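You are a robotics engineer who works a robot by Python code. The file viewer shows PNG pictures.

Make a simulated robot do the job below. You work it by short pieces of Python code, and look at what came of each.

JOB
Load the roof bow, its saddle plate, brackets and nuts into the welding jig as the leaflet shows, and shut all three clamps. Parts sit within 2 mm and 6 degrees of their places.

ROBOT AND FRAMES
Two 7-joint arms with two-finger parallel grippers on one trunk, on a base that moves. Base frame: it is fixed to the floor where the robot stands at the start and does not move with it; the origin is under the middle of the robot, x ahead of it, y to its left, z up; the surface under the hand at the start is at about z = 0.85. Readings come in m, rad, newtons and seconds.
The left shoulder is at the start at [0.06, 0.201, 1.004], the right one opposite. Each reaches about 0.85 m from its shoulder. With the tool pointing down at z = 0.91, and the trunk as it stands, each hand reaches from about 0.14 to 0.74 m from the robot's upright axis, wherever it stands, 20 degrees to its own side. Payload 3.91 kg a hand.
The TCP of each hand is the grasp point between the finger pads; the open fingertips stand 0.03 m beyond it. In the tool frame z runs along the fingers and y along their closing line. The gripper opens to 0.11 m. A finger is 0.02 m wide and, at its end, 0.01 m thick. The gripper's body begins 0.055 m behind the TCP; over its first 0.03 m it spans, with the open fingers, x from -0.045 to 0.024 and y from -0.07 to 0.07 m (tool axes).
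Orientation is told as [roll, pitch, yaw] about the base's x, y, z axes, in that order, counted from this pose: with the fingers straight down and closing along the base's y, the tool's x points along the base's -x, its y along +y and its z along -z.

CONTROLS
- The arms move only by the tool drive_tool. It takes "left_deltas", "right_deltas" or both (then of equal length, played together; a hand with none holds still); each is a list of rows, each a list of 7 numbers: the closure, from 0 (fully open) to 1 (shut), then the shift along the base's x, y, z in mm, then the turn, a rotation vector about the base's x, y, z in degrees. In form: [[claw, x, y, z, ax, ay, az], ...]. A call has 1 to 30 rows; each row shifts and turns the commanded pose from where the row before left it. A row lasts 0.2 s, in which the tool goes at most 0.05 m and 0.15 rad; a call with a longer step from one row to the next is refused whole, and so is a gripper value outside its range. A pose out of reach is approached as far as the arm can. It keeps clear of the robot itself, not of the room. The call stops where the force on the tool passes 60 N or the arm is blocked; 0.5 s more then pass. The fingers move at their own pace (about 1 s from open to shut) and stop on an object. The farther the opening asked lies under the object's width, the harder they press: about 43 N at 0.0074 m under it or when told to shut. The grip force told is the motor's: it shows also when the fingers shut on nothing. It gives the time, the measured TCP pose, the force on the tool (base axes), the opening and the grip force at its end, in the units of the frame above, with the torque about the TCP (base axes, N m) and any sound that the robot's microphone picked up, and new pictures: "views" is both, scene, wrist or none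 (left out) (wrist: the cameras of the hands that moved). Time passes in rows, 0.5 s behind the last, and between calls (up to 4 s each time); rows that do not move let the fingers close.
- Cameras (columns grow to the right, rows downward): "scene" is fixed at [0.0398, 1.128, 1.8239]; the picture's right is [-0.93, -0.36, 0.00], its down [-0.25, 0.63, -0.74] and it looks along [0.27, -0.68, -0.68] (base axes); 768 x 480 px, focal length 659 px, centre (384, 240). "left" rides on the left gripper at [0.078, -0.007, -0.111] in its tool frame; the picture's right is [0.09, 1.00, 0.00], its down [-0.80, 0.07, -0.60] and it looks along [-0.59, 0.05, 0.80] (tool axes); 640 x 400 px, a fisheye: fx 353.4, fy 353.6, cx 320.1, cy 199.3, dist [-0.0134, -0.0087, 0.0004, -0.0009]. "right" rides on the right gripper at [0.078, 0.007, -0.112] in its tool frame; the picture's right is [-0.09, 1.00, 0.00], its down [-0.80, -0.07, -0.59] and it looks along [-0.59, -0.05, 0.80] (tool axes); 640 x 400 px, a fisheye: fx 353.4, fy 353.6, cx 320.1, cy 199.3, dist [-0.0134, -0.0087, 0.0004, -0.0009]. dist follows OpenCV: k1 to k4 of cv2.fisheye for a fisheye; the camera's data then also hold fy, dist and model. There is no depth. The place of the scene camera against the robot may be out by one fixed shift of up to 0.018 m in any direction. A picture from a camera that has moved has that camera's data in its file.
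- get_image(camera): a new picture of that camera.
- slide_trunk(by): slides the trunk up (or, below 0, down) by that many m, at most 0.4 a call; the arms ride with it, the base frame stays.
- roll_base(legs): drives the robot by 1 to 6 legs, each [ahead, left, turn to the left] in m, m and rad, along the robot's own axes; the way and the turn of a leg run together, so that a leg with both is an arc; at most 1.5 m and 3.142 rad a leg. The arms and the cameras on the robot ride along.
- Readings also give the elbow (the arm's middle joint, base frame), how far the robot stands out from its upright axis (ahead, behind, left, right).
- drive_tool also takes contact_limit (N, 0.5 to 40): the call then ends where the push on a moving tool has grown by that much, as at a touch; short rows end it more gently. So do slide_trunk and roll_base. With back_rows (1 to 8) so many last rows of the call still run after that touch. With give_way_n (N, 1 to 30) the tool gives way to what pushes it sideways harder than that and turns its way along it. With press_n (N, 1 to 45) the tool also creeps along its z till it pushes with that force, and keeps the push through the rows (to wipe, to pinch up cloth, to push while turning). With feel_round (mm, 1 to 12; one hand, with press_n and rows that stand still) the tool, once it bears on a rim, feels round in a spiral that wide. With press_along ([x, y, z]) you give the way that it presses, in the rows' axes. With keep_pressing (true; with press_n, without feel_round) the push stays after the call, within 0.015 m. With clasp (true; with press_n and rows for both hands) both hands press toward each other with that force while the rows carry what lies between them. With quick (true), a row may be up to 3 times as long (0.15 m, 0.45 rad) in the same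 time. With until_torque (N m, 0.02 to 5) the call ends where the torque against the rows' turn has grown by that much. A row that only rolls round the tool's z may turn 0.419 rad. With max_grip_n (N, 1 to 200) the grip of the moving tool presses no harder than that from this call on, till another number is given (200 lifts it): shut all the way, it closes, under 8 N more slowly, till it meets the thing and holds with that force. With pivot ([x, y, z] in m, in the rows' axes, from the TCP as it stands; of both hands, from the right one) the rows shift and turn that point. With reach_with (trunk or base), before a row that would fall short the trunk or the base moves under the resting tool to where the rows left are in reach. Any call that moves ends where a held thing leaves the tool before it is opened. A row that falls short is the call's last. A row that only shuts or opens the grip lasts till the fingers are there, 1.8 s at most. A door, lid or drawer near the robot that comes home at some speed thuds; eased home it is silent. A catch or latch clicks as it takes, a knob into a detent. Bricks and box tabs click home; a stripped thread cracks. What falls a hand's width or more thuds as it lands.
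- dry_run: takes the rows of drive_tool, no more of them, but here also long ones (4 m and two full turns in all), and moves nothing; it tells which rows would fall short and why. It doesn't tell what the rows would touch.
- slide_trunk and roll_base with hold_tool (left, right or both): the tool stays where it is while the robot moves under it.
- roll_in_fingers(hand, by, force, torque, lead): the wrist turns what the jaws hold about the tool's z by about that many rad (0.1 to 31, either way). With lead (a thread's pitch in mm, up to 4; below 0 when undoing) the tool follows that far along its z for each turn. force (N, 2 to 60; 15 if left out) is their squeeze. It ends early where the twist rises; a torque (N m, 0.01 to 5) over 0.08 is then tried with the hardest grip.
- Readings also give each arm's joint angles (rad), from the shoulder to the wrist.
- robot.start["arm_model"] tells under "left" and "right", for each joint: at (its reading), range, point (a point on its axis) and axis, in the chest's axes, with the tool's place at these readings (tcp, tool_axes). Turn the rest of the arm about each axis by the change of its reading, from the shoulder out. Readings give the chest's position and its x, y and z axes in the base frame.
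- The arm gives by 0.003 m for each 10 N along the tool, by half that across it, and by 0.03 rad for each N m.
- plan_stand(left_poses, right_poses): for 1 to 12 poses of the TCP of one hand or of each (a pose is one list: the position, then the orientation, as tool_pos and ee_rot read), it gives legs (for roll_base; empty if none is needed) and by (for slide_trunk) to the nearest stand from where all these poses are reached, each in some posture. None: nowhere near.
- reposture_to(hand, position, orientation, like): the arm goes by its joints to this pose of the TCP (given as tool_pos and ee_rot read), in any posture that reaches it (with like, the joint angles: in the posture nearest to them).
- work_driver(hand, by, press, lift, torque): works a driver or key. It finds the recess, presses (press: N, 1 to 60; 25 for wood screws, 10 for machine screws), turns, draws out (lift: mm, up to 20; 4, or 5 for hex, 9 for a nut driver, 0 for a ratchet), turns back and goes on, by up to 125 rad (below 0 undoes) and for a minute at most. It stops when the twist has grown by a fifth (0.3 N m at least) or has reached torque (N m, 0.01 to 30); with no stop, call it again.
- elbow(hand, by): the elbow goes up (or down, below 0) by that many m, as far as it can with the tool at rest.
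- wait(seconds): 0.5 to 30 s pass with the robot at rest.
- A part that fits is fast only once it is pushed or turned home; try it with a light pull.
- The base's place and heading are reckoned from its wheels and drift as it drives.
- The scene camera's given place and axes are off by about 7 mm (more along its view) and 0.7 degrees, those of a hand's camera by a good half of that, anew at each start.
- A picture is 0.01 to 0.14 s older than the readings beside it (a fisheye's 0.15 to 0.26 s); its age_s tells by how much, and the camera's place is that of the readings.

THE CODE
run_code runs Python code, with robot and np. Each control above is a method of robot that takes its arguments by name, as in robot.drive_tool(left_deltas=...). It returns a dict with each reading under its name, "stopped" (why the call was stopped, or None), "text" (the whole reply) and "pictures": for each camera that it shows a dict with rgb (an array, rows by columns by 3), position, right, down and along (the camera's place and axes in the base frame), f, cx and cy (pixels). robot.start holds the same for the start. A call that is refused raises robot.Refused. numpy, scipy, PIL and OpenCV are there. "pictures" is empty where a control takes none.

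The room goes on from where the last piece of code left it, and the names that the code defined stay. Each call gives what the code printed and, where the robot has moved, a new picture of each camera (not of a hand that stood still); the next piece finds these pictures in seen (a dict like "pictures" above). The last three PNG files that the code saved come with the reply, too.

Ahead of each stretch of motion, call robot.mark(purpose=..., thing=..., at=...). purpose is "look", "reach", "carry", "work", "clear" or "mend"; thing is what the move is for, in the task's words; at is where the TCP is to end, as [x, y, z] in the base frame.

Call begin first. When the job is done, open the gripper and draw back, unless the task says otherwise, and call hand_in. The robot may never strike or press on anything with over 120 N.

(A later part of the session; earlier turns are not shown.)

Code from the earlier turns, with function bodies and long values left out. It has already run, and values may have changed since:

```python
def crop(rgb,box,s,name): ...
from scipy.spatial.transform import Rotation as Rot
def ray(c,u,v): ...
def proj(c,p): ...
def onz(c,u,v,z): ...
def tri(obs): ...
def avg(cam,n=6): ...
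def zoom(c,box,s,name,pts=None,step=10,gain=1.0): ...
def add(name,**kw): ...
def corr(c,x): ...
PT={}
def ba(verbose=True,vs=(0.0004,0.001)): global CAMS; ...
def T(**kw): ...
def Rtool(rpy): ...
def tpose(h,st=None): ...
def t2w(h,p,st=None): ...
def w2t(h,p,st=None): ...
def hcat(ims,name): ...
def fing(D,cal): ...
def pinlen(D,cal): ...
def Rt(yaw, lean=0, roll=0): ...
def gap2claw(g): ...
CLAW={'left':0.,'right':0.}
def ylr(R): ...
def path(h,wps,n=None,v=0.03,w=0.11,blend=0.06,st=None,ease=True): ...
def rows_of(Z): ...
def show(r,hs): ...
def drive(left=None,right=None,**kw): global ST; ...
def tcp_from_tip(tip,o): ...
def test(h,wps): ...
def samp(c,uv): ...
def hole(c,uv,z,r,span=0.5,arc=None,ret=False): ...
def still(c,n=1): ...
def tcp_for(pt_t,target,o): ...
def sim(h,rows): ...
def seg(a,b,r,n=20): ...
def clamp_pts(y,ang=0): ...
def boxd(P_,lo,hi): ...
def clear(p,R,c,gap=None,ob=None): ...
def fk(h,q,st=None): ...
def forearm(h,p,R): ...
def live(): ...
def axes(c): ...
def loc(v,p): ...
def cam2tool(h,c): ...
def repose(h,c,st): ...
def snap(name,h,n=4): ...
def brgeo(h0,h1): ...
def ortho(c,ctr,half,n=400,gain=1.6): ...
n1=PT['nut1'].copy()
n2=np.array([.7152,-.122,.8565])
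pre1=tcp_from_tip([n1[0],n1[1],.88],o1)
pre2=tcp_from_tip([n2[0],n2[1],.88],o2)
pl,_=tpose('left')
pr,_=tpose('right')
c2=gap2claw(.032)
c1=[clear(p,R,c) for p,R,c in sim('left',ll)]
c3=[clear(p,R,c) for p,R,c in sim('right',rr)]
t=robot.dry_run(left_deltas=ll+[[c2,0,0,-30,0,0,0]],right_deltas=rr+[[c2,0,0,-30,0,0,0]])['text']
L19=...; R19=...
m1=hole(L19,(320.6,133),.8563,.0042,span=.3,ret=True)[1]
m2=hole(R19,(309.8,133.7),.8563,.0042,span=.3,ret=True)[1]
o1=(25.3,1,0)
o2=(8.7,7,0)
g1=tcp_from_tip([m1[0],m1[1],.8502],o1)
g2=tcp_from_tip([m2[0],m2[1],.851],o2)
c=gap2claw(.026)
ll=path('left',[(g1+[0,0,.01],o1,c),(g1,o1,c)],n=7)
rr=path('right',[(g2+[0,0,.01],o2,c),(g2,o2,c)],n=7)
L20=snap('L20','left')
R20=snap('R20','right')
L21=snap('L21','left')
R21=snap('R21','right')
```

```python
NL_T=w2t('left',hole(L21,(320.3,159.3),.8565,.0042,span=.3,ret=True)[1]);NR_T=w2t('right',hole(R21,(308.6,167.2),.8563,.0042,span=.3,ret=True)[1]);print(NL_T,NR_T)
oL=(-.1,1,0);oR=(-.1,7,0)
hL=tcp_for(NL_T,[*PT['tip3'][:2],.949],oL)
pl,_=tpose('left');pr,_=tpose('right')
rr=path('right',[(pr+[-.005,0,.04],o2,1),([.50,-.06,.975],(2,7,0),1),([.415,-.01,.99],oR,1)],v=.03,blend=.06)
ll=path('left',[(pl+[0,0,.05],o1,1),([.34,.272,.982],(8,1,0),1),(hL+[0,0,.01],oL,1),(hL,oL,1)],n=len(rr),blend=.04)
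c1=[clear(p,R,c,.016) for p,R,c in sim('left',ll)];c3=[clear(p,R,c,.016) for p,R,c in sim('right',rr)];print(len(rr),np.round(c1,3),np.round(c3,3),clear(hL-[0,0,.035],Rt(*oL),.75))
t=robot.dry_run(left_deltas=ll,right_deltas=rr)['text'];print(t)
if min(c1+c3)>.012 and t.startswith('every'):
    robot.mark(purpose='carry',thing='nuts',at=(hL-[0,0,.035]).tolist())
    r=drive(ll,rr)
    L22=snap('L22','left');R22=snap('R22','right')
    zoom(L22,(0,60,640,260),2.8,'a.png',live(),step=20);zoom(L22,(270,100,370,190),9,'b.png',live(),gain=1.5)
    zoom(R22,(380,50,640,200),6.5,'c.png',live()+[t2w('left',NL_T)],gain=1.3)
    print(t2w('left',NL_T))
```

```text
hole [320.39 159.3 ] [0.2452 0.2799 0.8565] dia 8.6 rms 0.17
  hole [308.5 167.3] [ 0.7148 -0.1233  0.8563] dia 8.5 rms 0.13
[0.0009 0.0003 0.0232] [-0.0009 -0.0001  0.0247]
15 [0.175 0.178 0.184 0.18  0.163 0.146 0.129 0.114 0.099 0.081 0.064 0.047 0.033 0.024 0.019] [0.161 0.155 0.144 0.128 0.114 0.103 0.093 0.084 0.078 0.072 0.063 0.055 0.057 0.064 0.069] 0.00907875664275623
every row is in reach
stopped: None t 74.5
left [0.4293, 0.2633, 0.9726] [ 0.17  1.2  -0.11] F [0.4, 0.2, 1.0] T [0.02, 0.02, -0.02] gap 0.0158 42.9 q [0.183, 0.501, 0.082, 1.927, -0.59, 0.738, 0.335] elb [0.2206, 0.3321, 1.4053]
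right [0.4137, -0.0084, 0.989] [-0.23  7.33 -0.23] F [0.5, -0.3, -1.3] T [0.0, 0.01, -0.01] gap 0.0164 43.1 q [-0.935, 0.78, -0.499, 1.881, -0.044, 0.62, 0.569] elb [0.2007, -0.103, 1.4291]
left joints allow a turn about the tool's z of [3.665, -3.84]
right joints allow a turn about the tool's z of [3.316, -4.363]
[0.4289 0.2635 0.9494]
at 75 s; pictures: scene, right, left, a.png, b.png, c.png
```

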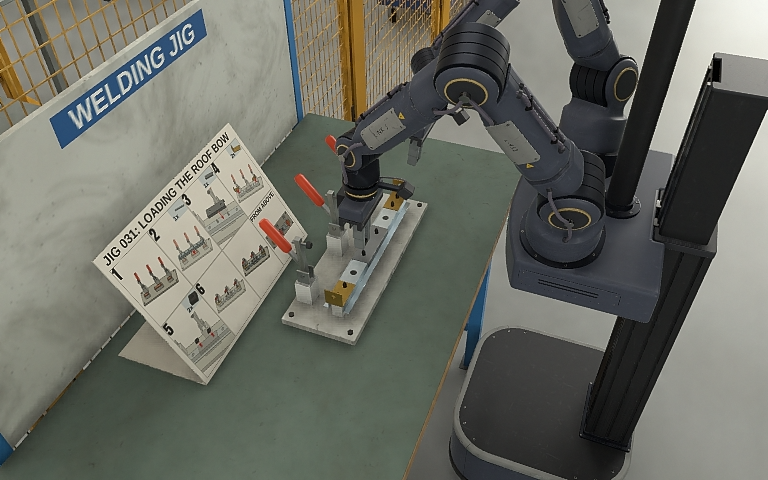

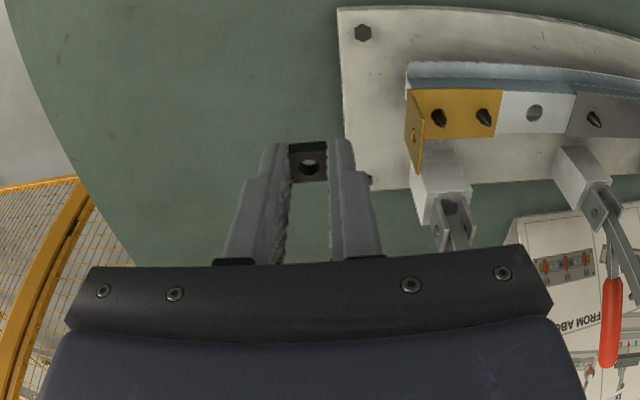

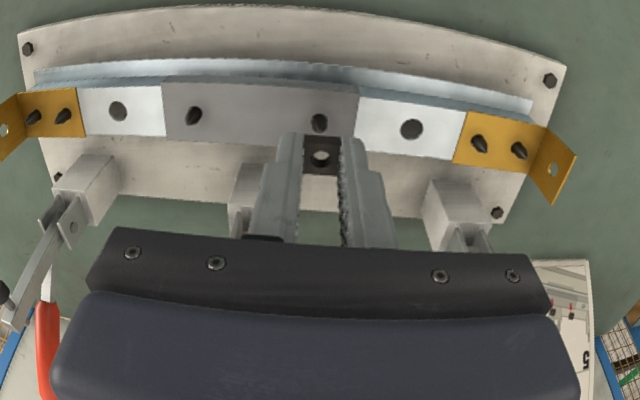

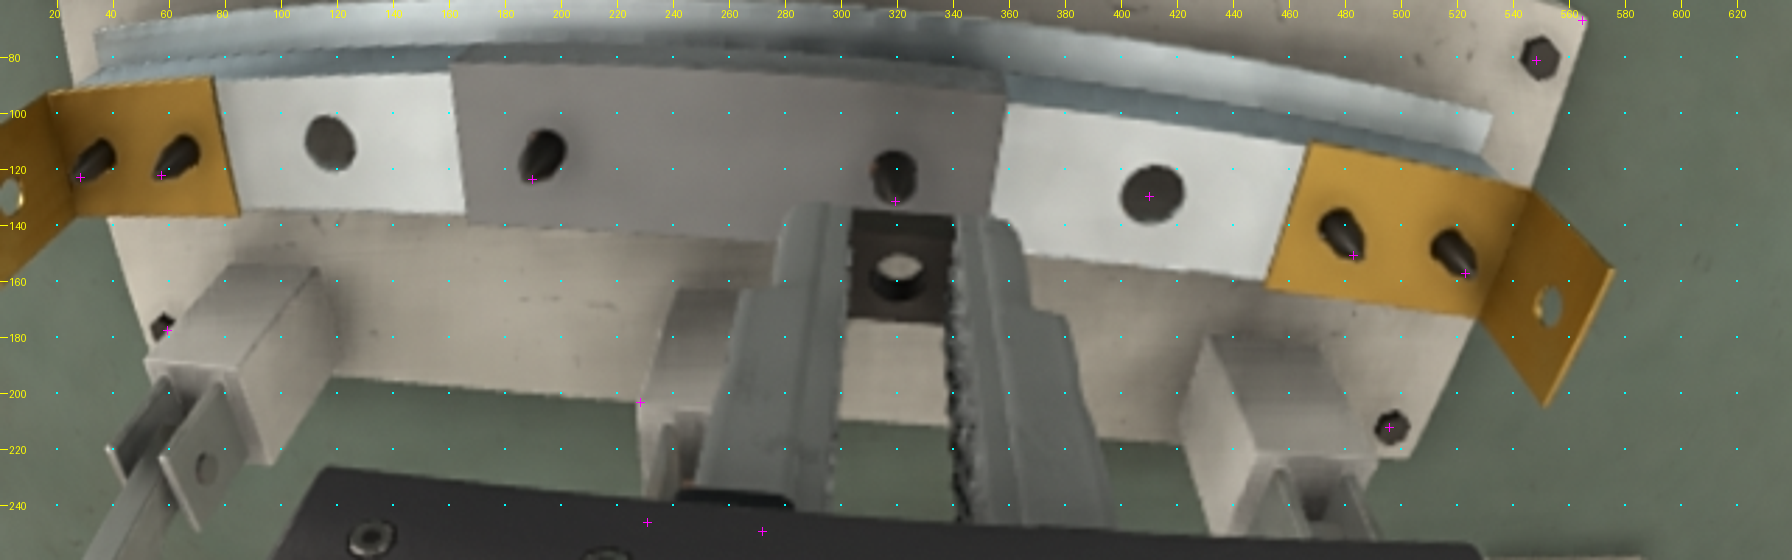

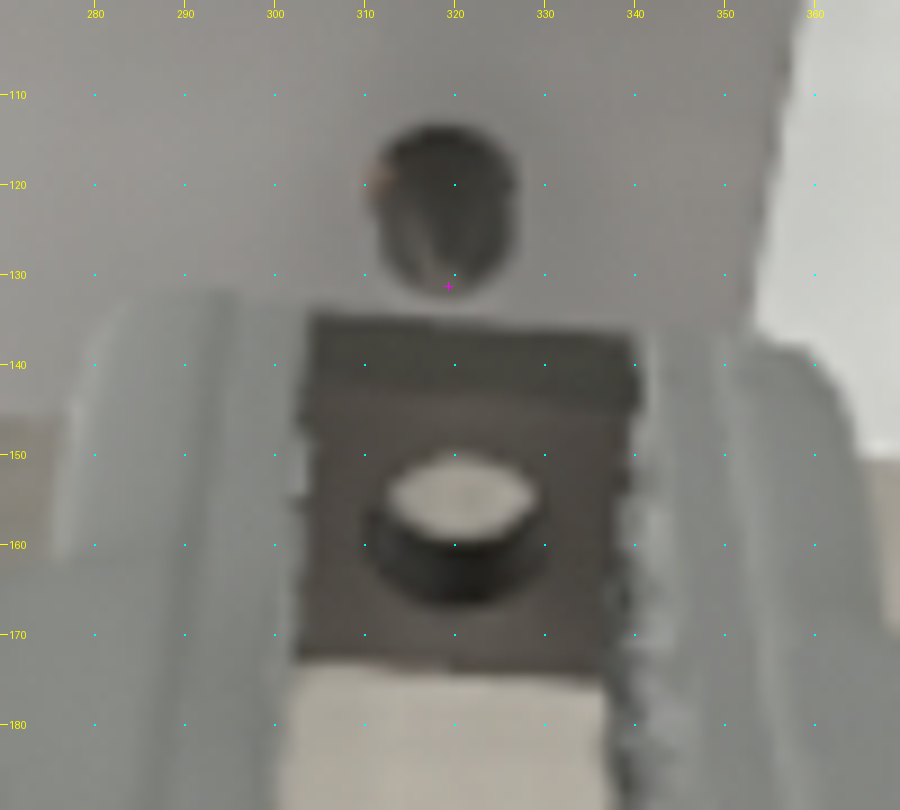

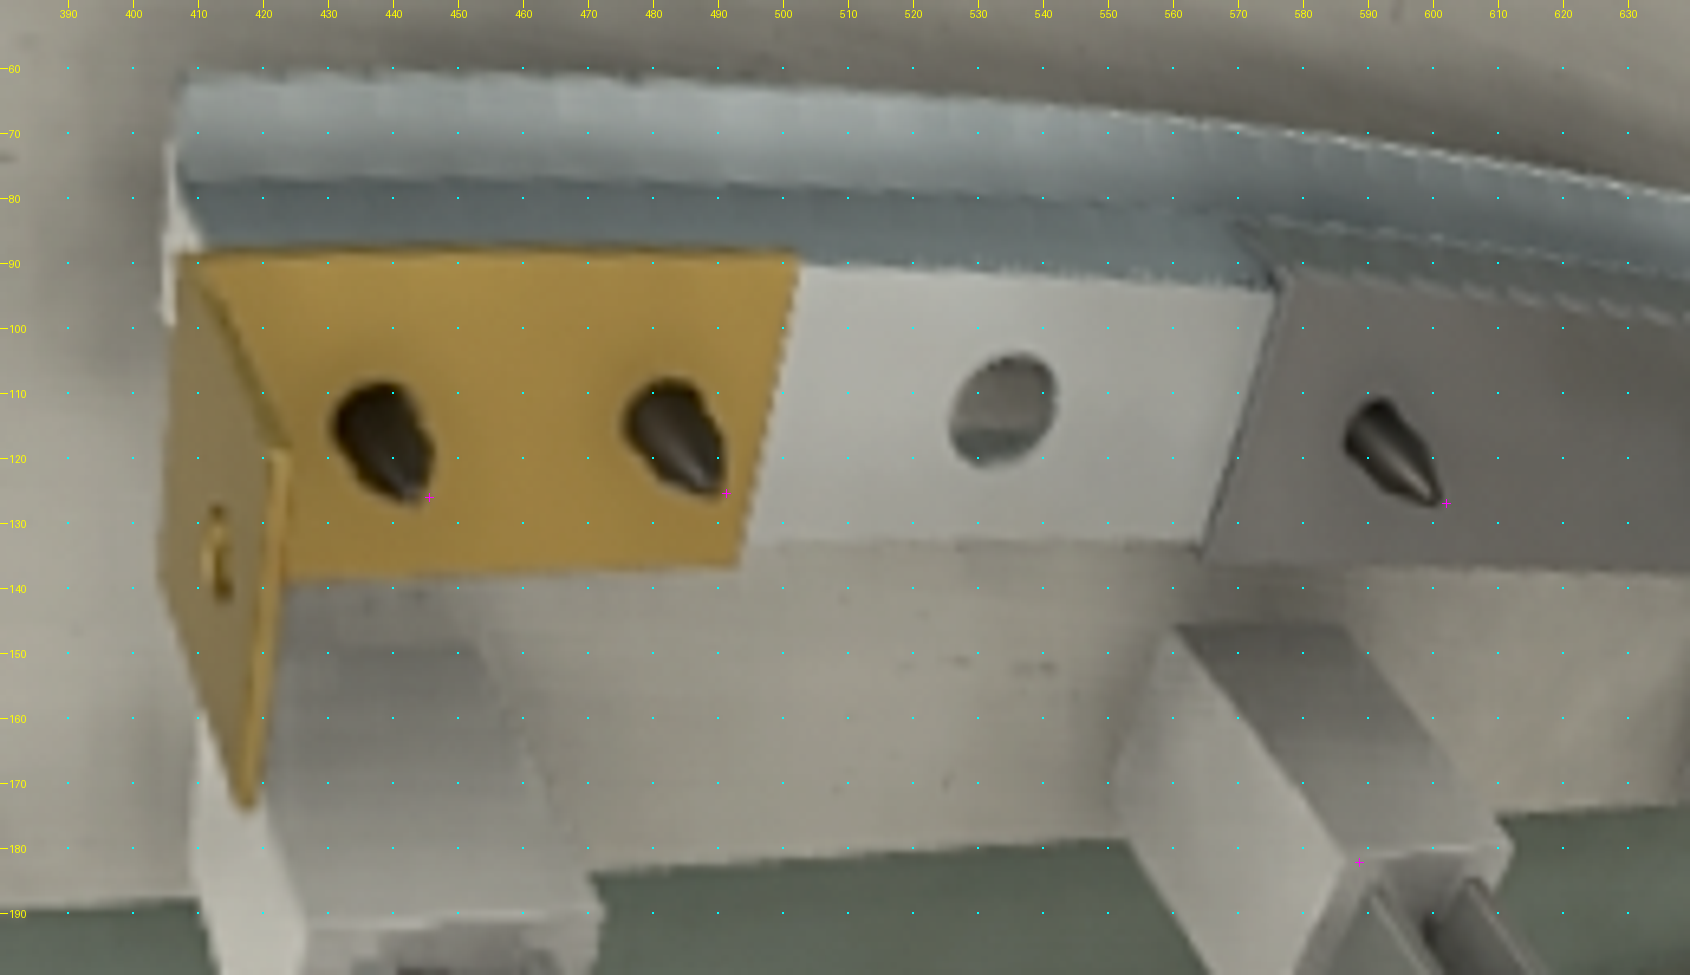

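```python
add('tip3',L22=(318.3,130.3));add('tip2',L22=(188,123),R22=(600.3,126.3));add('tip1',L22=(55.7,121.7),R22=(488.8,124.3));add('tip0',L22=(27,122),R22=(443,125.5))
add('tip4',L22=(483.7,150.5));add('tip5',L22=(524.3,157));add('sb5',L22=hole(L22,(411,129),.9055,.0067,span=.3));add('boltNL',L22=(549.8,80.5));add('boltFL',L22=(497,212.3));add('boltNR',R22=(362.7,33.3),L22=(27,49.5))
add('sb2',L22=hole(L22,(117.5,110.5),.9055,.0067,span=.3),R22=hole(R22,(534,112.5),.9055,.0067,span=.3),R16=hole(CAMS['R16'],(469,116.5),.9055,.0067,span=.3))
add('pivRp',L22=(73.5,226.7),S0=(361,186.5))
ba(['tip2','tip3','sb','piv'],vs=(0.0008,0.003))
d=(loc('L22',PT['tip3'])-t2w('left',NL_T+[0,0,.007]))*1000;print(d)
ll=[[1,d[0]/2,d[1]/2,-4,0,0,0]]*2+[[1,0,0,-5,0,0,0]]*2+[[1,0,0,-3,0,0,0]]*4+[[1,0,0,-2,0,0,0]]*4
r=drive(ll,contact_limit=10)
print(t2w('left',NL_T))
L23=snap('L23','left');zoom(L23,(250,90,390,210),8,'b.png',live(),gain=1.5)
```

```text
hole [411.28 129.16] [0.4294 0.316  0.9055] dia 13.6 rms 0.13
  hole [117.35 110.98] [0.4294 0.1386 0.9055] dia 13.6 rms 0.11
  hole [533.96 112.78] [0.429  0.1374 0.9055] dia 13.5 rms 0.19
  hole [469.31 116.66] [0.4297 0.1399 0.9055] dia 13.6 rms 0.12
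scene [  2.8  -7.  -23.8  -8.   -6.3   8.9] sd [2.9 2.9 3.1 2.  2.1 2.1]
left [-0.7  0.8 -2.5 -1.4  3.6 -7.2] sd [0.4 0.5 0.7 2.1 1.5 1.6]
right [ 5.3 -1.3  3.3  1.6  2.9 -3. ] sd [0.4 0.4 0.6 1.8 1.7 1.6]
tip2 [0.4296 0.1929 0.9201] [0.4 0.4 0.6] {'S0': (0.0, -0.1), 'L0': (-0.2, 0.2), 'R0': (0.1, -0.0), 'L1': (0.5, -0.1), 'L3': (0.5, 0.0), 'R4': (0.0, 0.0), 'L5': (0.5, -0.1), 'L8': (0.2, -0.3), 'R14': (-0.1, 0.3), 'L16': (0.1, 0.0), 'R16': (-0.2, 0.2), 'L22': (0.1, -0.1), 'R22': (-0.2, -0.1)}
tip3 [0.4296 0.2628 0.9199] [0.4 0.4 0.6] {'S0': (0.1, -0.0), 'L0': (-0.2, -0.3), 'R0': (-0.0, -0.4), 'L1': (-0.0, -0.2), 'L3': (-0.0, -0.1), 'R5': (0.1, 0.6), 'L5': (-0.0, -0.1), 'L14': (-0.3, -0.4), 'L16': (0.2, 0.2), 'R16': (-0.3, 0.3), 'L22': (0.3, 0.3)}
pivM [0.5047 0.215  0.9346] [0.6 0.7 0.9] {'R3': (0.2, 0.0), 'R0': (-0.5, 0.0), 'R5': (-0.2, -0.4), 'L8': (-0.1, 0.3), 'R16': (0.1, -0.1)}
sb5 [0.4295 0.3156 0.9058] [0.5 0.4 0.7] {'R5': (0.3, 0.0), 'L5': (0.2, -0.5), 'L14': (0.5, 0.2), 'L16': (-0.2, 0.4), 'L22': (-0.3, -0.1)}
pivMp [0.504  0.2408 0.935 ] [2.1 2.1 2. ] {'L16': (-0.1, 0.0), 'S0': (-0.1, 0.5)}
sb2 [0.4296 0.1395 0.9055] [0.4 0.4 0.7] {'L22': (0.1, -0.1), 'R22': (0.2, 0.2), 'R16': (-0.2, -0.0)}
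pivRp [0.5026 0.0973 0.9364] [2.  2.2 2. ] {'L22': (-0.1, 0.1), 'S0': (-0.1, 0.8)}
[ -0.3035  -0.9281 -21.3121]
stopped: stopped in row 12 (left hand): the force on the tool changed by as much as was asked; the commanded pose now lies on the row's line, as far along as the tool got t 77.6
left [0.4293, 0.2633, 0.9377] [ 0.23  1.32 -0.17] F [-0.5, -0.1, 0.7] T [-0.02, -0.01, 0.01] gap 0.0158 42.9 q [0.204, 0.576, 0.073, 1.941, -0.656, 0.658, 0.387] elb [0.2431, 0.3353, 1.3876]
left joints allow a turn about the tool's z of [3.84, -4.014]
stopped in row 12 (left hand) the force on the tool changed by as much as was asked; the commanded pose now lies on the row's line, as far along as the tool got
[0.4289 0.2635 0.9145]
at 78 s; pictures: scene, left, b.png
```

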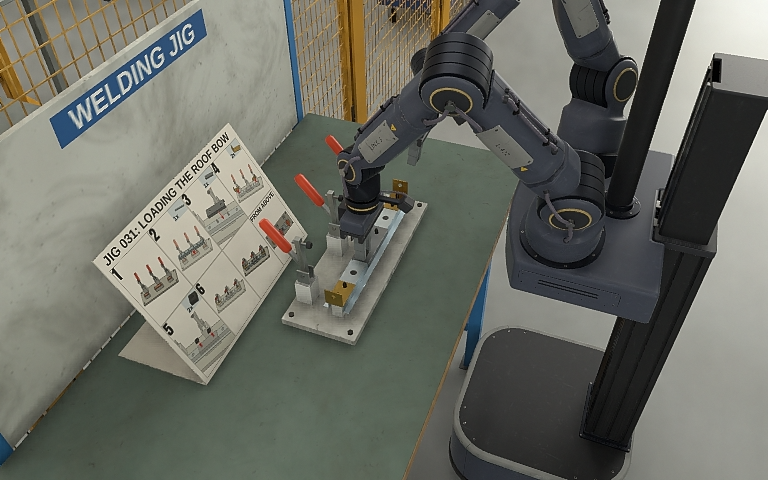

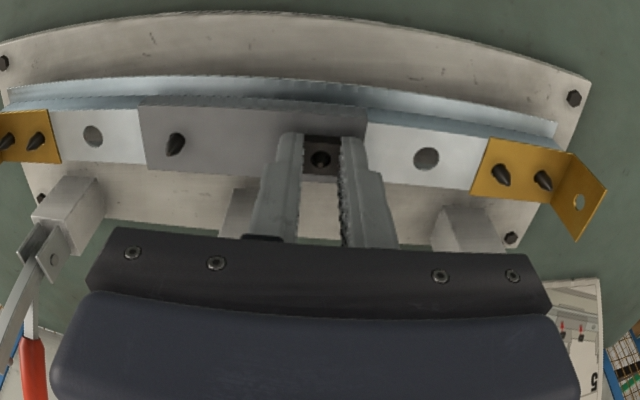

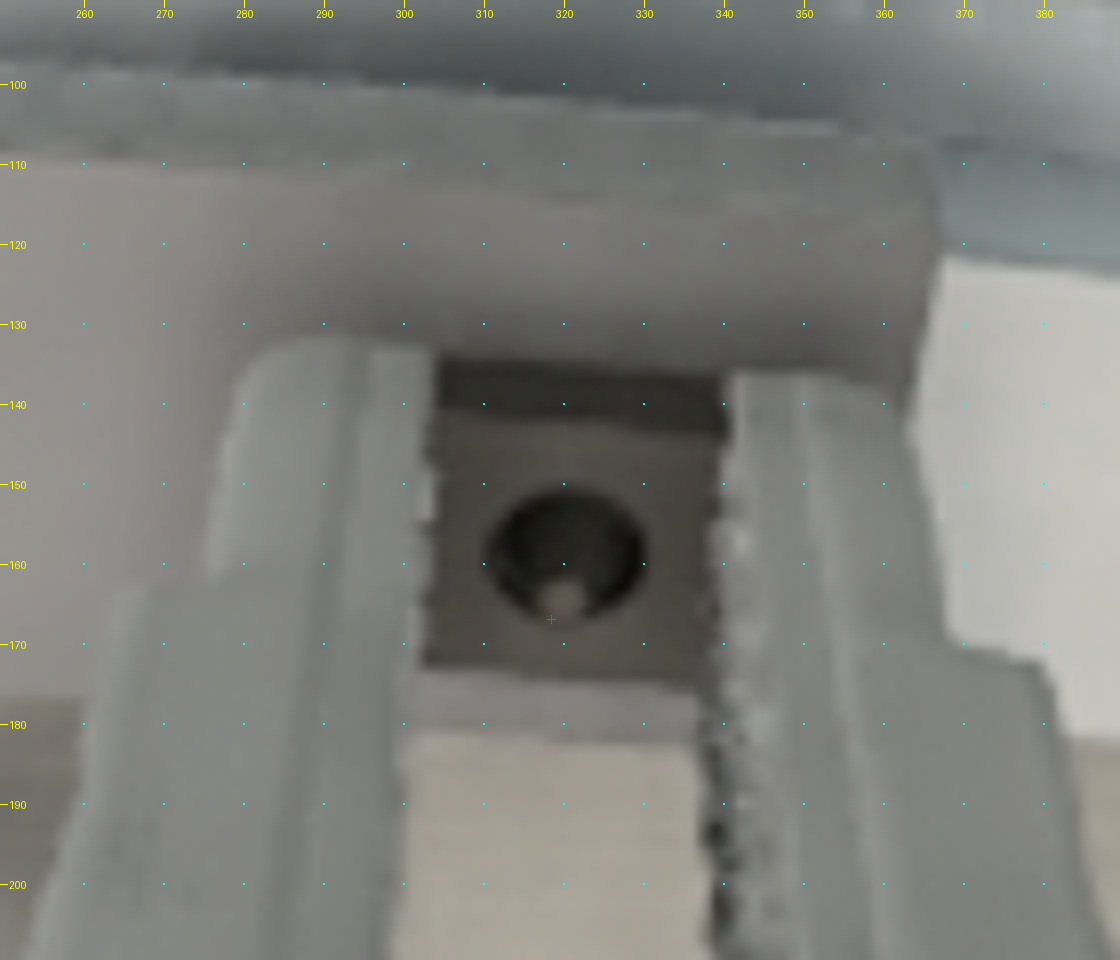

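```python
print('handle top M',T(S0=(297,175.5),R0=(558.5,262),R5=(77,187)))
print('handle bot M',T(S0=(321,203.5),R0=(550,202),L0=(244.5,168),R5=(160,118)))
print('handle top L',T(S0=(261.5,220.5),R0=(632.3,246.5)))
CY=[.083,.2279,.3727]; PIV=np.array([.5045,0,.9348]); GP=np.array([.569,0,1.0265])
oC=(-.1,-10,0)
def clamp_tcp(y,ang,lean,back=0):
    gp=PIV+Rot.from_euler('y',-ang,degrees=True).apply(GP-PIV)+[0,y,0]
    return gp-Rt(-.1,lean,0)[:,2]*(0.015+back)
preL=clamp_tcp(CY[2],0,-10,.05);print(preL)
hR=tcp_for(NR_T,[*PT['tip2'][:2],.949],oR)
pl,_=tpose('left');pr,_=tpose('right');c=gap2claw(.028);c2=gap2claw(.04);CLAW['left']=c
ll=path('left',[(pl+[-.002,0,.03],None,c),([.425,.33,1.06],(-.1,-2,0),c2),([.48,.3727,1.10],(-.1,-6,0),c2),(preL,oC,c2)],v=.024,blend=.04)
rr=still(1.0,3)+path('right',[(hR+[-.002,-.02,.018],oR,1),(hR,oR,1)],n=len(ll)-3,blend=.06)
c1=[clear(p,R,c,.016) for p,R,c in sim('left',ll)];c3=[clear(p,R,c,.016) for p,R,c in sim('right',rr)];print(len(rr),np.round(c1,3),np.round(c3,3))
print(np.round([a[0][1]-b[0][1] for a,b in zip(sim('left',ll),sim('right',rr))],3))
t=robot.dry_run(left_deltas=ll,right_deltas=rr)['text'];print(t)
if min(c1+c3)>.008 and t.startswith('every'):
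    robot.mark(purpose='clear',thing='left nut',at=preL.tolist())
    r=drive(still(c))
    robot.mark(purpose='carry',thing='right nut',at=(hR-[0,0,.035]).tolist())
    r=drive(ll,rr)
    L24=snap('L24','left');R24=snap('R24','right')
    zoom(R24,(0,60,640,260),2.8,'a.png',live(),step=20);zoom(R24,(260,100,470,190),8,'b.png',live(),gain=1.5)
    zoom(L24,(0,0,640,280),2.7,'c.png',live()+[GP+[0,y,0] for y in CY],step=20)
    print(t2w('right',NR_T))
```

```text
handle top M (array([0.5821, 0.2275, 1.0408]), [array([0.2, 0.2]), array([0. , 1.1]), array([ 0.7, -0.7])])
handle bot M (array([0.5345, 0.228 , 0.9825]), [array([-0.1,  0.2]), array([-0.1, -0.8]), array([-0.7, -1.2]), array([-2.2,  1.9])])
handle top L (array([0.5822, 0.3724, 1.0406]), [array([0.3, 0.3]), array([-0. ,  0.6])])
[0.5803 0.3727 1.0905]
16 [0.011 0.014 0.031 0.05  0.057 0.05  0.046 0.042 0.04  0.044 0.046 0.043 0.037 0.02  0.016 0.016] [0.069 0.069 0.069 0.067 0.063 0.053 0.048 0.047 0.047 0.047 0.047 0.054 0.055 0.043 0.034 0.03 ]
[0.272 0.273 0.282 0.289 0.29  0.284 0.279 0.272 0.266 0.259 0.247 0.23  0.211 0.194 0.184 0.18 ]
every row is in reach
stopped: None t 78.3
left [0.4297, 0.2628, 0.9379] [ 0.23  1.09 -0.11] F [0.2, -0.1, -0.6] T [0.0, -0.01, -0.01] gap 0.0281 0.1 q [0.204, 0.578, 0.075, 1.939, -0.654, 0.66, 0.386] elb [0.2432, 0.3337, 1.385]
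left_mean force [0.22, -0.38, 0.12]
right_mean force [0.18, -0.02, 0.1]
left joints allow a turn about the tool's z of [3.84, -4.014]
stopped: None t 81.9
left [0.5812, 0.3709, 1.0919] [ -0.29 -10.26  -0.06] F [-0.4, 0.9, -0.5] T [0.0, 0.03, -0.02] gap 0.0386 0.1 q [0.227, 0.846, 0.11, 0.778, -0.454, 1.648, -0.127] elb [0.3036, 0.3303, 1.3277]
right [0.4268, 0.1942, 0.9757] [-0.34  7.05  0.06] F [0.6, -0.3, 0.5] T [0.0, -0.01, 0.04] gap 0.0164 42.6 q [-1.073, 1.176, -0.391, 1.286, 0.054, 0.901, 0.826] elb [0.2081, 0.0132, 1.35]
left joints allow a turn about the tool's z of [2.967, -3.316]
right joints allow a turn about the tool's z of [2.618, -4.363]
[0.4307 0.1941 0.9513]
at 82 s; pictures: scene, right, left, a.png, b.png, c.png
```

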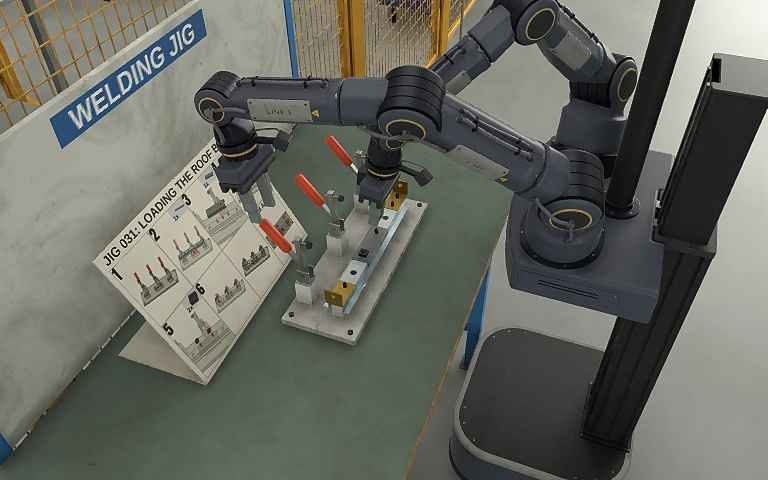

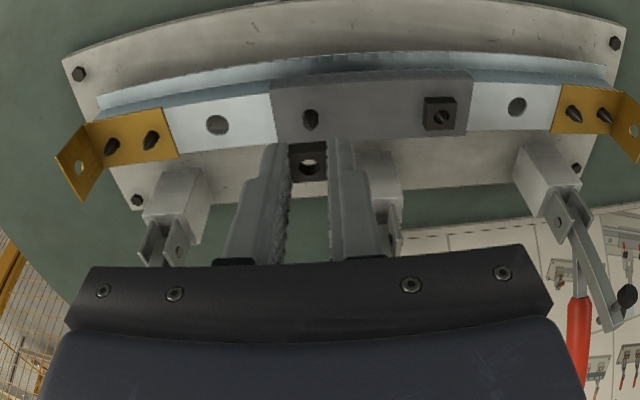

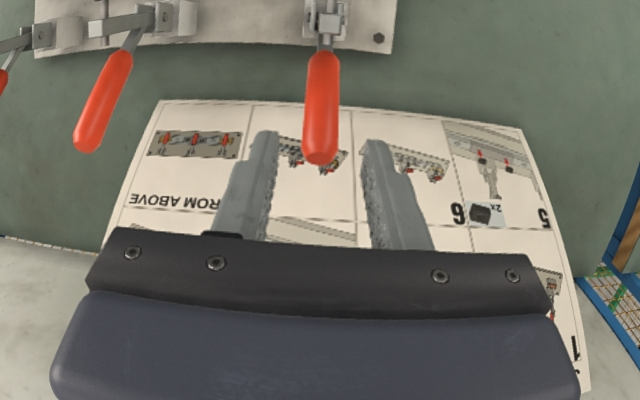

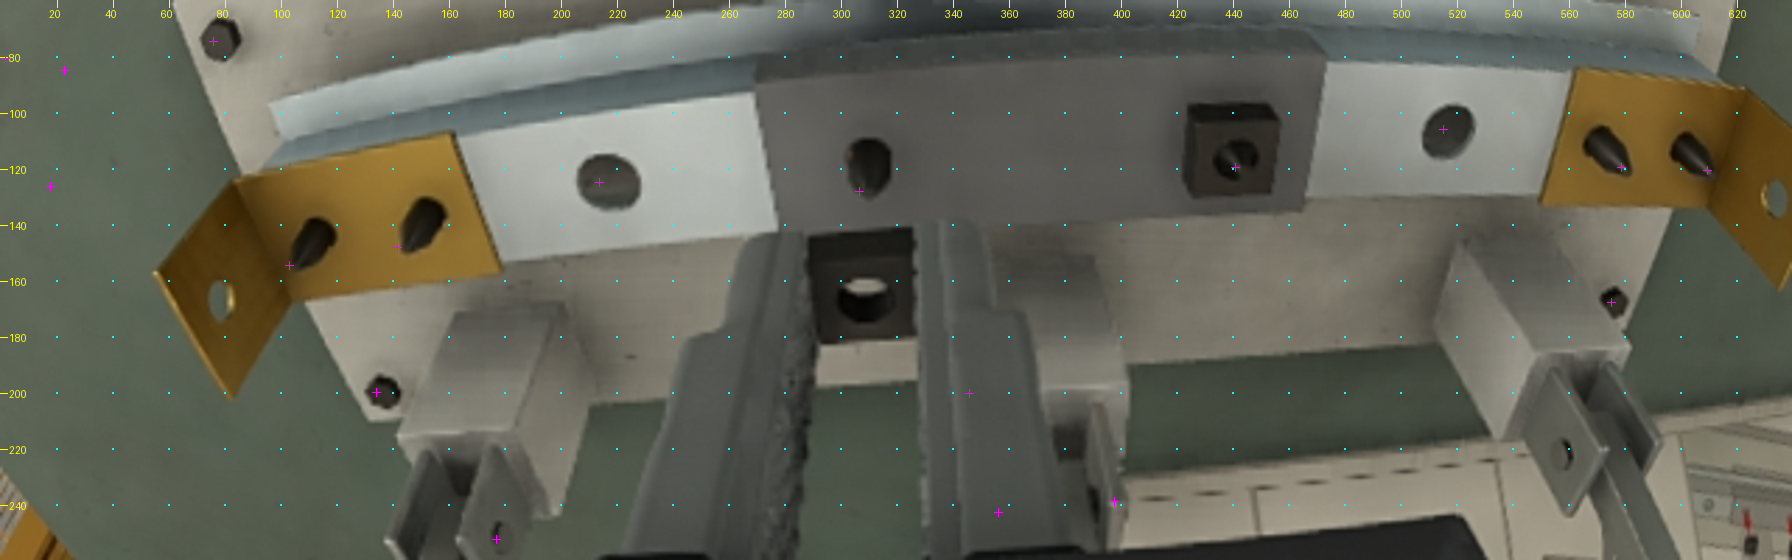

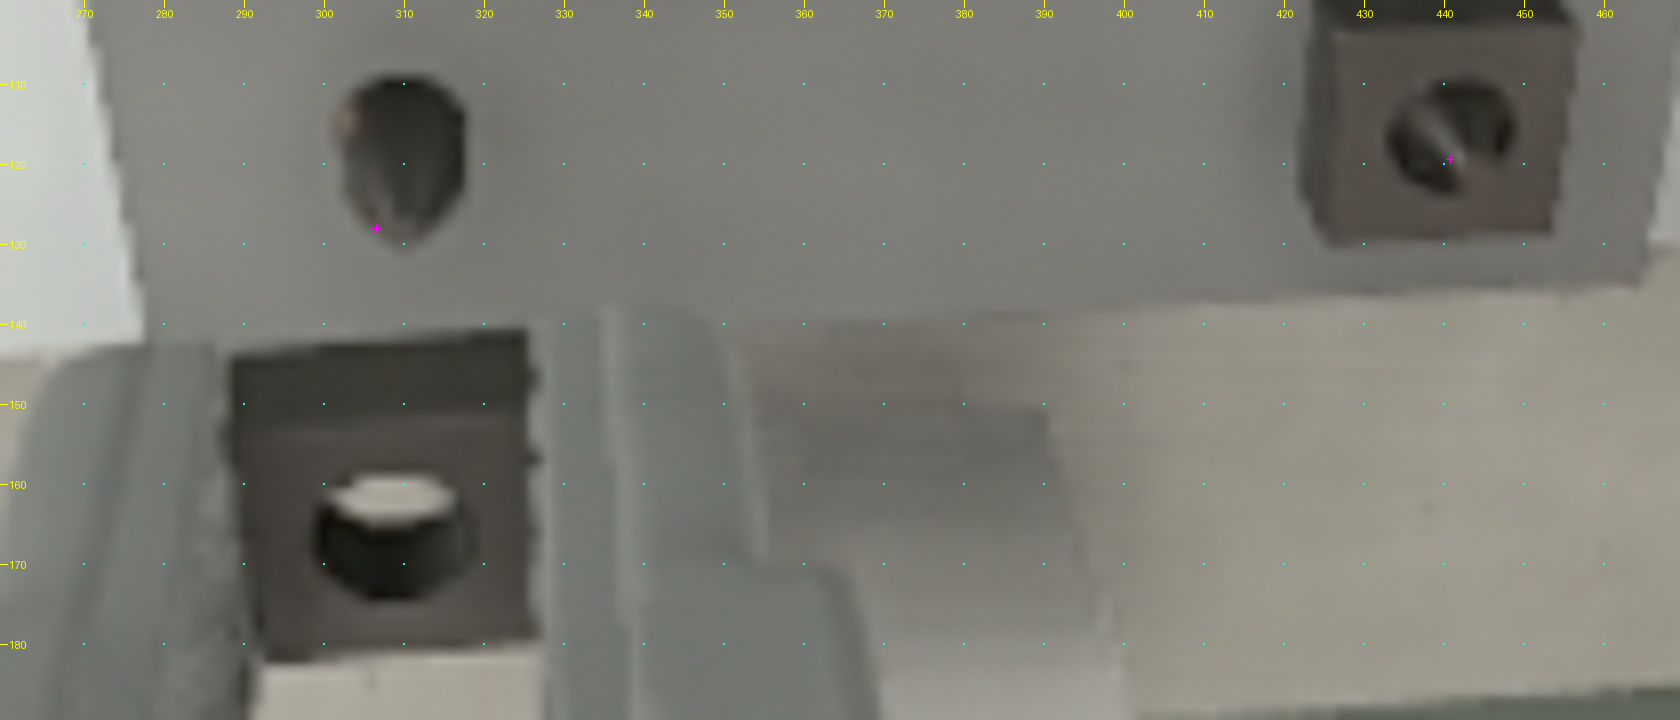

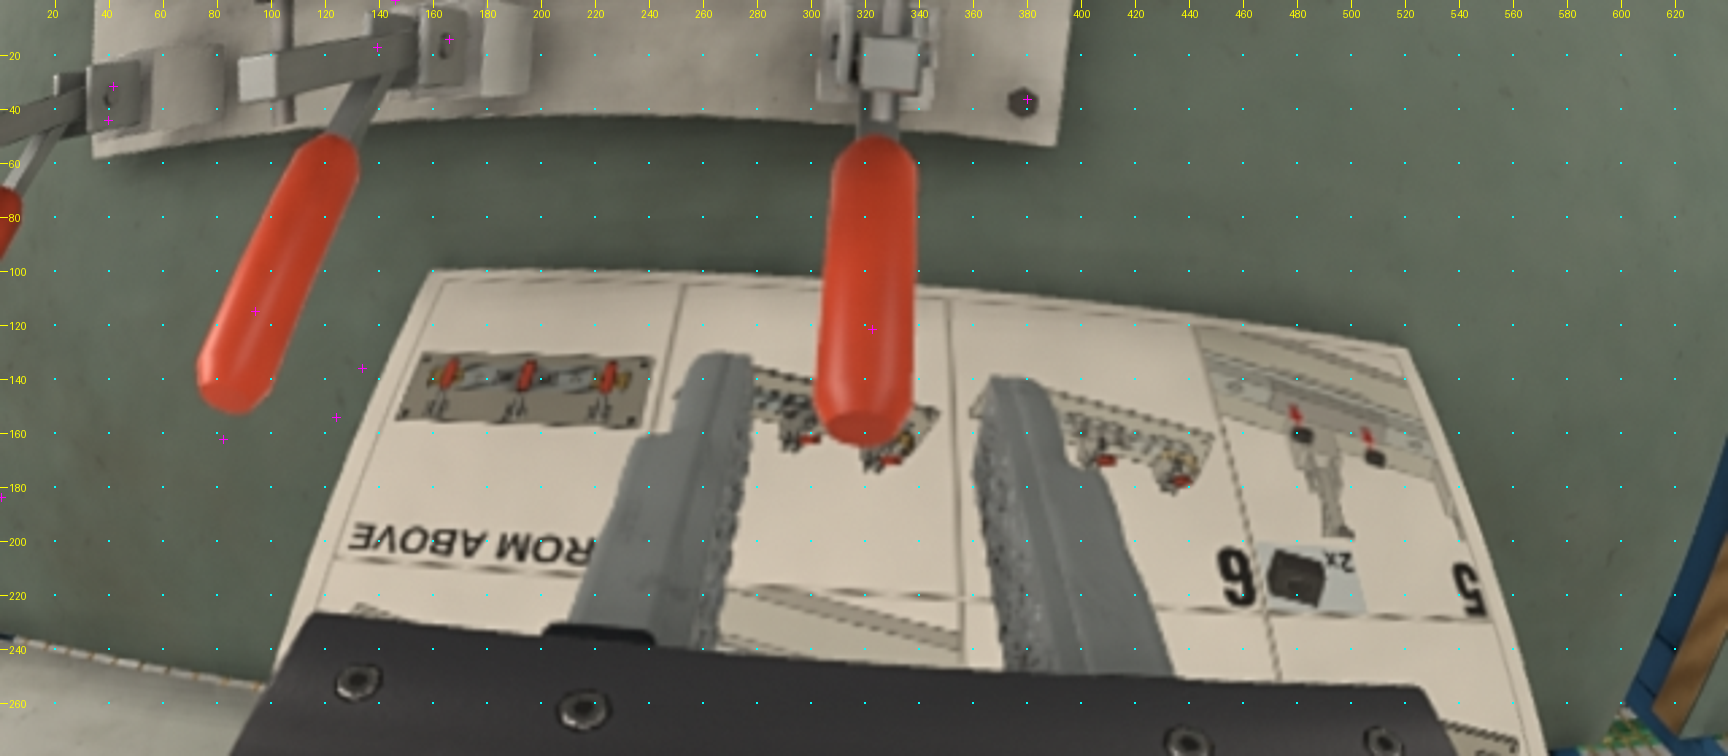

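```python
add('tip2',R24=(310,128.7));add('tip3',R24=(444.3,121));add('tip1',R24=(145,148));add('tip0',R24=(106,154.5));add('tip4',R24=(581,120.7));add('tip5',R24=(611,121.5))
add('sb2',R24=hole(R24,(217,124.5),.9055,.0067,span=.3));add('sb5',R24=hole(R24,(517,106.5),.9055,.0067,span=.3))
add('boltNR',R24=(78,74.3));add('boltFR',R24=(135.7,200));add('boltFL',R24=(576.5,167.8),L24=(378.5,37.8));add('boltNL',R24=(615.5,43.5))
add('pivMp',L24=(164.8,16));add('pivRp',L24=(41,34.3))
ba(['tip2','piv'],vs=(0.0008,0.003))
d=(loc('R24',PT['tip2'])-t2w('right',NR_T))*1000;print(d)
assert np.hypot(*d[:2])<4
rr=[[1,d[0]/2,d[1]/2,-4.5,0,0,0]]*2+[[1,0,0,-5,0,0,0]]*2+[[1,0,0,-3,0,0,0]]*4+[[1,0,0,-2,0,0,0]]*5
r=drive(right=rr,contact_limit=10)
print(t2w('right',NR_T))
R25=snap('R25','right');zoom(R25,(240,90,500,210),6.5,'b.png',live(),gain=1.5)
```

```text
hole [216.9  124.88] [0.4301 0.1415 0.9055] dia 13.6 rms 0.16
  hole [516.9  106.86] [0.4305 0.3172 0.9055] dia 13.4 rms 0.22
scene [  2.2  -6.9 -23.8  -7.9  -5.9   8.9] sd [2.9 2.9 3.  2.  2.1 2. ]
left [-0.6  0.9 -2.6 -0.7  3.7 -6.8] sd [0.4 0.5 0.7 2.  1.5 1.5]
right [ 5.2 -1.4  3.3  1.5  2.9 -3. ] sd [0.4 0.4 0.6 1.7 1.6 1.5]
tip2 [0.4297 0.1928 0.9201] [0.4 0.4 0.6] {'S0': (0.1, -0.1), 'L0': (-0.2, 0.1), 'R0': (0.1, -0.0), 'L1': (0.5, -0.1), 'L3': (0.5, -0.0), 'R4': (0.0, 0.0), 'L5': (0.4, -0.1), 'L8': (0.2, -0.3), 'R14': (-0.0, 0.3), 'L16': (0.1, 0.0), 'R16': (-0.3, 0.2), 'L22': (-0.0, -0.1), 'R22': (-0.3, -0.1), 'R24': (0.2, 0.1)}
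pivM [0.5048 0.215  0.9345] [0.6 0.7 0.9] {'R3': (0.2, 0.0), 'R0': (-0.5, 0.0), 'R5': (-0.2, -0.4), 'L8': (-0.1, 0.3), 'R16': (0.1, -0.1)}
pivMp [0.5042 0.2406 0.9348] [0.7 0.7 0.9] {'L16': (-0.2, 0.0), 'S0': (-0.2, 0.4), 'L24': (0.0, 0.0)}
pivRp [0.5038 0.0961 0.9351] [1.1 1.2 1.2] {'L22': (-0.1, 0.0), 'S0': (-0.3, 0.8), 'L24': (-0.1, -0.0)}
[ -0.4853   0.4791 -31.1925]
stopped: stopped in row 13 (right hand): the force on the tool changed by as much as was asked; the commanded pose now lies on the row's line, as far along as the tool got t 85.1
right [0.4254, 0.1927, 0.9385] [-0.34  7.05 -0.06] F [0.5, -1.5, 0.3] T [-0.05, 0.0, -0.01] gap 0.0164 42.8 q [-1.058, 1.237, -0.38, 1.293, 0.058, 0.833, 0.831] elb [0.2193, 0.0224, 1.3321]
right joints allow a turn about the tool's z of [2.618, -4.363]
stopped in row 13 (right hand) the force on the tool changed by as much as was asked; the commanded pose now lies on the row's line, as far along as the tool got
[0.4293 0.1925 0.9141]
at 85 s; pictures: scene, right, b.png
```

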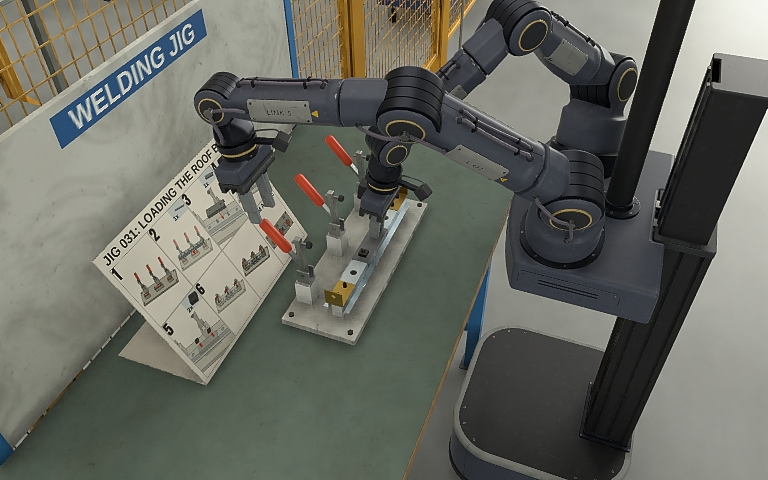

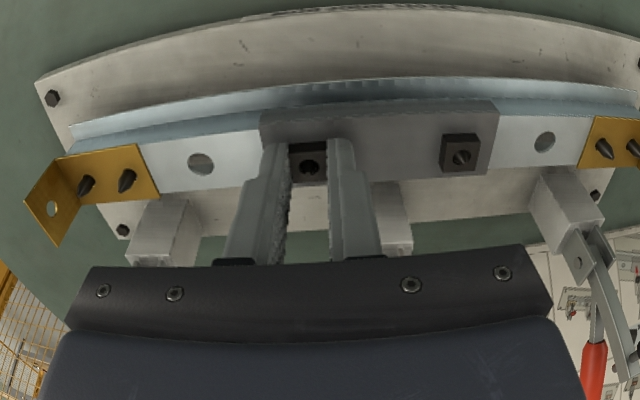

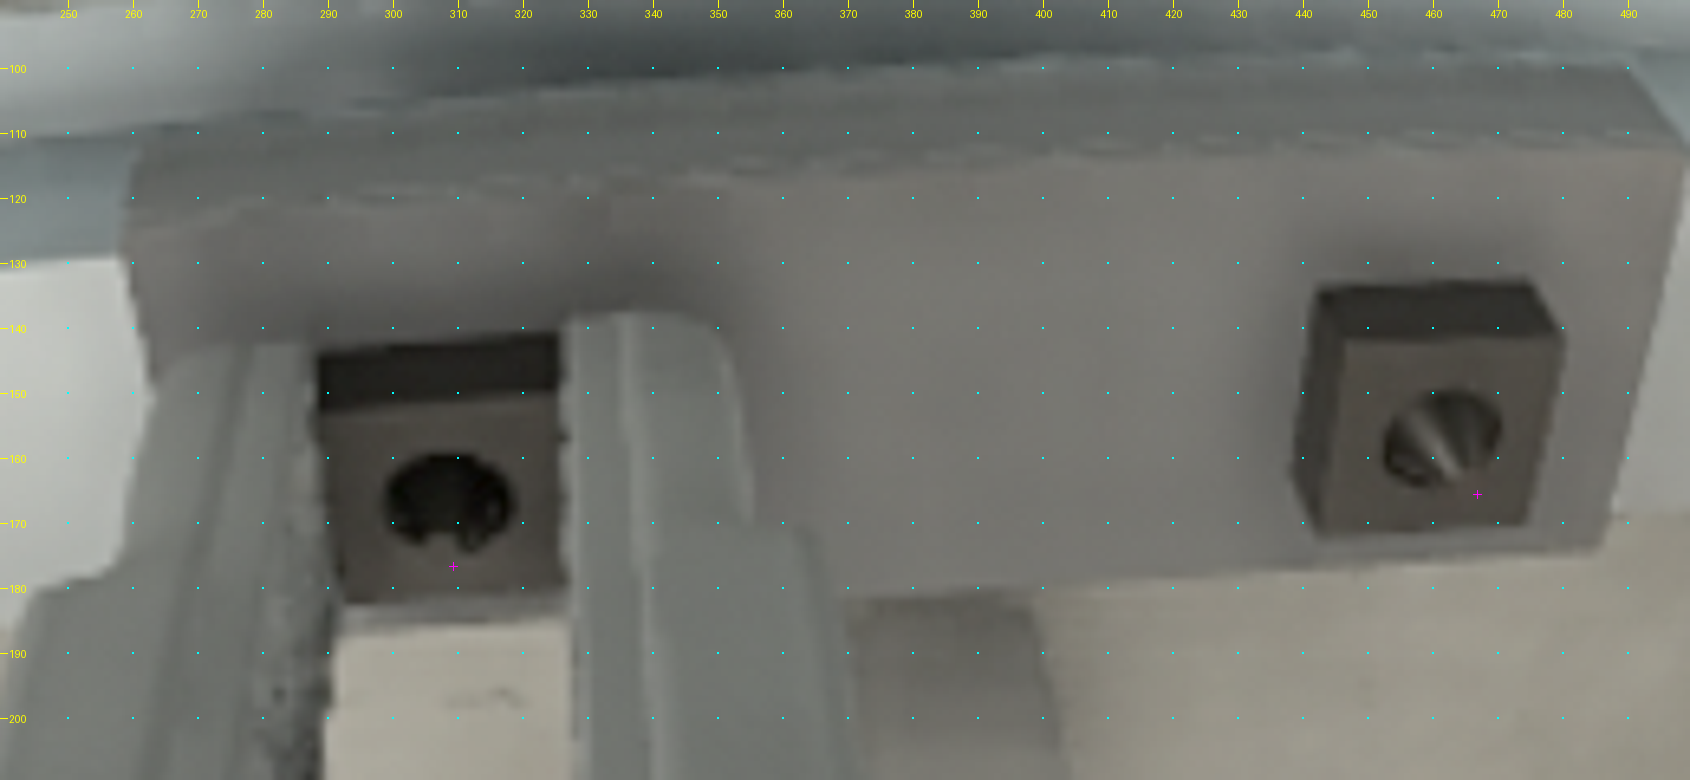

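```python
GP=np.array([.570,0,1.026])
oCR=(-.1,-4,0);preR=clamp_tcp(CY[0],0,-4,.048);gR=clamp_tcp(CY[0],0,-4)
pr,_=tpose('right');c=gap2claw(.028);c2=gap2claw(.04);CLAW['right']=c
gL=loc('L24',clamp_tcp(CY[2],0,-10));print(gL,clamp_tcp(CY[2],0,-10))
rr=path('right',[(pr+[-.002,0,.03],None,c),([.425,.125,1.06],(-.1,3,0),c2),([.48,.083,1.10],(-.1,0,0),c2),(preR,oCR,c2),(gR,oCR,c2)],v=.024,blend=.03)
ll=still(CLAW['left'],len(rr)-6)+path('left',[(gL,oC,None)],n=6)
c3=[clear(p,R,c,.016) for p,R,c in sim('right',rr)];print(len(rr),np.round(c3,3));print(np.round([p for p,R,c in sim('right',rr)],3))
def arc(y,a0,a1,l0,l1,n,ease=True):
    sp=np.minimum(np.minimum(np.arange(n)+1,n-np.arange(n)),3.) if ease else np.ones(n)
    t=np.r_[0,np.cumsum(sp)]/sp.sum()
    return rows_of(np.array([np.r_[clamp_tcp(y,a0+(a1-a0)*s,l0+(l1-l0)*s),-.1,l0+(l1-l0)*s,0,1] for s in t]))
t=robot.dry_run(left_deltas=ll+arc(CY[2],0,97,-10,35,8),right_deltas=rr+arc(CY[0],0,97,-4,35,8))['text'];print(t)
if t.startswith('every'):
    robot.mark(purpose='clear',thing='right nut',at=(pr+[0,0,.03]).tolist())
    r=drive(right=still(c))
    robot.mark(purpose='reach',thing='end clamps',at=gR.tolist())
    r=drive(ll,rr)
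    L26=snap('L26','left');R26=snap('R26','right')
    hcat([zoom(L26,(220,20,420,260),4,None,[GP+[0,CY[2],0]]),zoom(R26,(210,20,410,260),4,None,[GP+[0,CY[0],0]])],'a.png')
    S26=snap('S26','scene');zoom(S26,(300,165,430,325),8,'b.png')
```

```text
[0.5736 0.372  1.0406] [0.5726 0.3727 1.0408]
18 [ 0.02   0.024  0.038  0.052  0.057  0.05   0.046  0.041  0.039  0.044  0.047  0.044  0.037  0.02   0.009 -0.01  -0.01  -0.01 ]
[[0.425 0.193 0.946]
 [0.424 0.192 0.961]
 [0.424 0.183 0.981]
 [0.424 0.17  1.   ]
 [0.424 0.156 1.018]
 [0.425 0.142 1.036]
 [0.426 0.129 1.054]
 [0.437 0.116 1.068]
 [0.452 0.104 1.08 ]
 [0.468 0.092 1.091]
 [0.486 0.084 1.098]
 [0.508 0.083 1.097]
 [0.531 0.083 1.094]
 [0.554 0.083 1.091]
 [0.571 0.083 1.084]
 [0.573 0.083 1.064]
 [0.572 0.083 1.049]
 [0.571 0.083 1.041]]
every row is in reach
stopped: None t 86.1
right [0.4256, 0.1947, 0.9409] [-0.23  6.99  0.06] F [0.9, 0.1, 0.3] T [0.02, 0.02, -0.01] gap 0.0283 0.0 q [-1.058, 1.239, -0.38, 1.292, 0.058, 0.836, 0.831] elb [0.2193, 0.0224, 1.3321]
left_mean force [0.25, -0.18, 0.09]
right_mean force [0.0, -1.31, 0.28]
right joints allow a turn about the tool's z of [2.618, -4.363]
stopped: None t 90.2
left [0.573, 0.3732, 1.0392] [ -0.23 -10.26   0.  ] F [-0.2, -0.1, -1.6] T [-0.03, -0.02, 0.03] gap 0.0386 0.1 q [0.265, 0.852, 0.101, 0.922, -0.452, 1.494, -0.105] elb [0.304, 0.3427, 1.3208]
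right [0.5719, 0.0841, 1.0419] [ 0.11 -4.07 -0.11] F [0.3, 0.4, 0.7] T [0.0, -0.01, 0.0] gap 0.0399 0.1 q [-0.651, 1.218, -0.351, 0.744, 0.052, 1.431, 0.482] elb [0.3109, -0.0628, 1.3074]
left joints allow a turn about the tool's z of [3.142, -3.491]
right joints allow a turn about the tool's z of [2.793, -3.665]
at 90 s; pictures: scene, right, left, a.png, b.png
```

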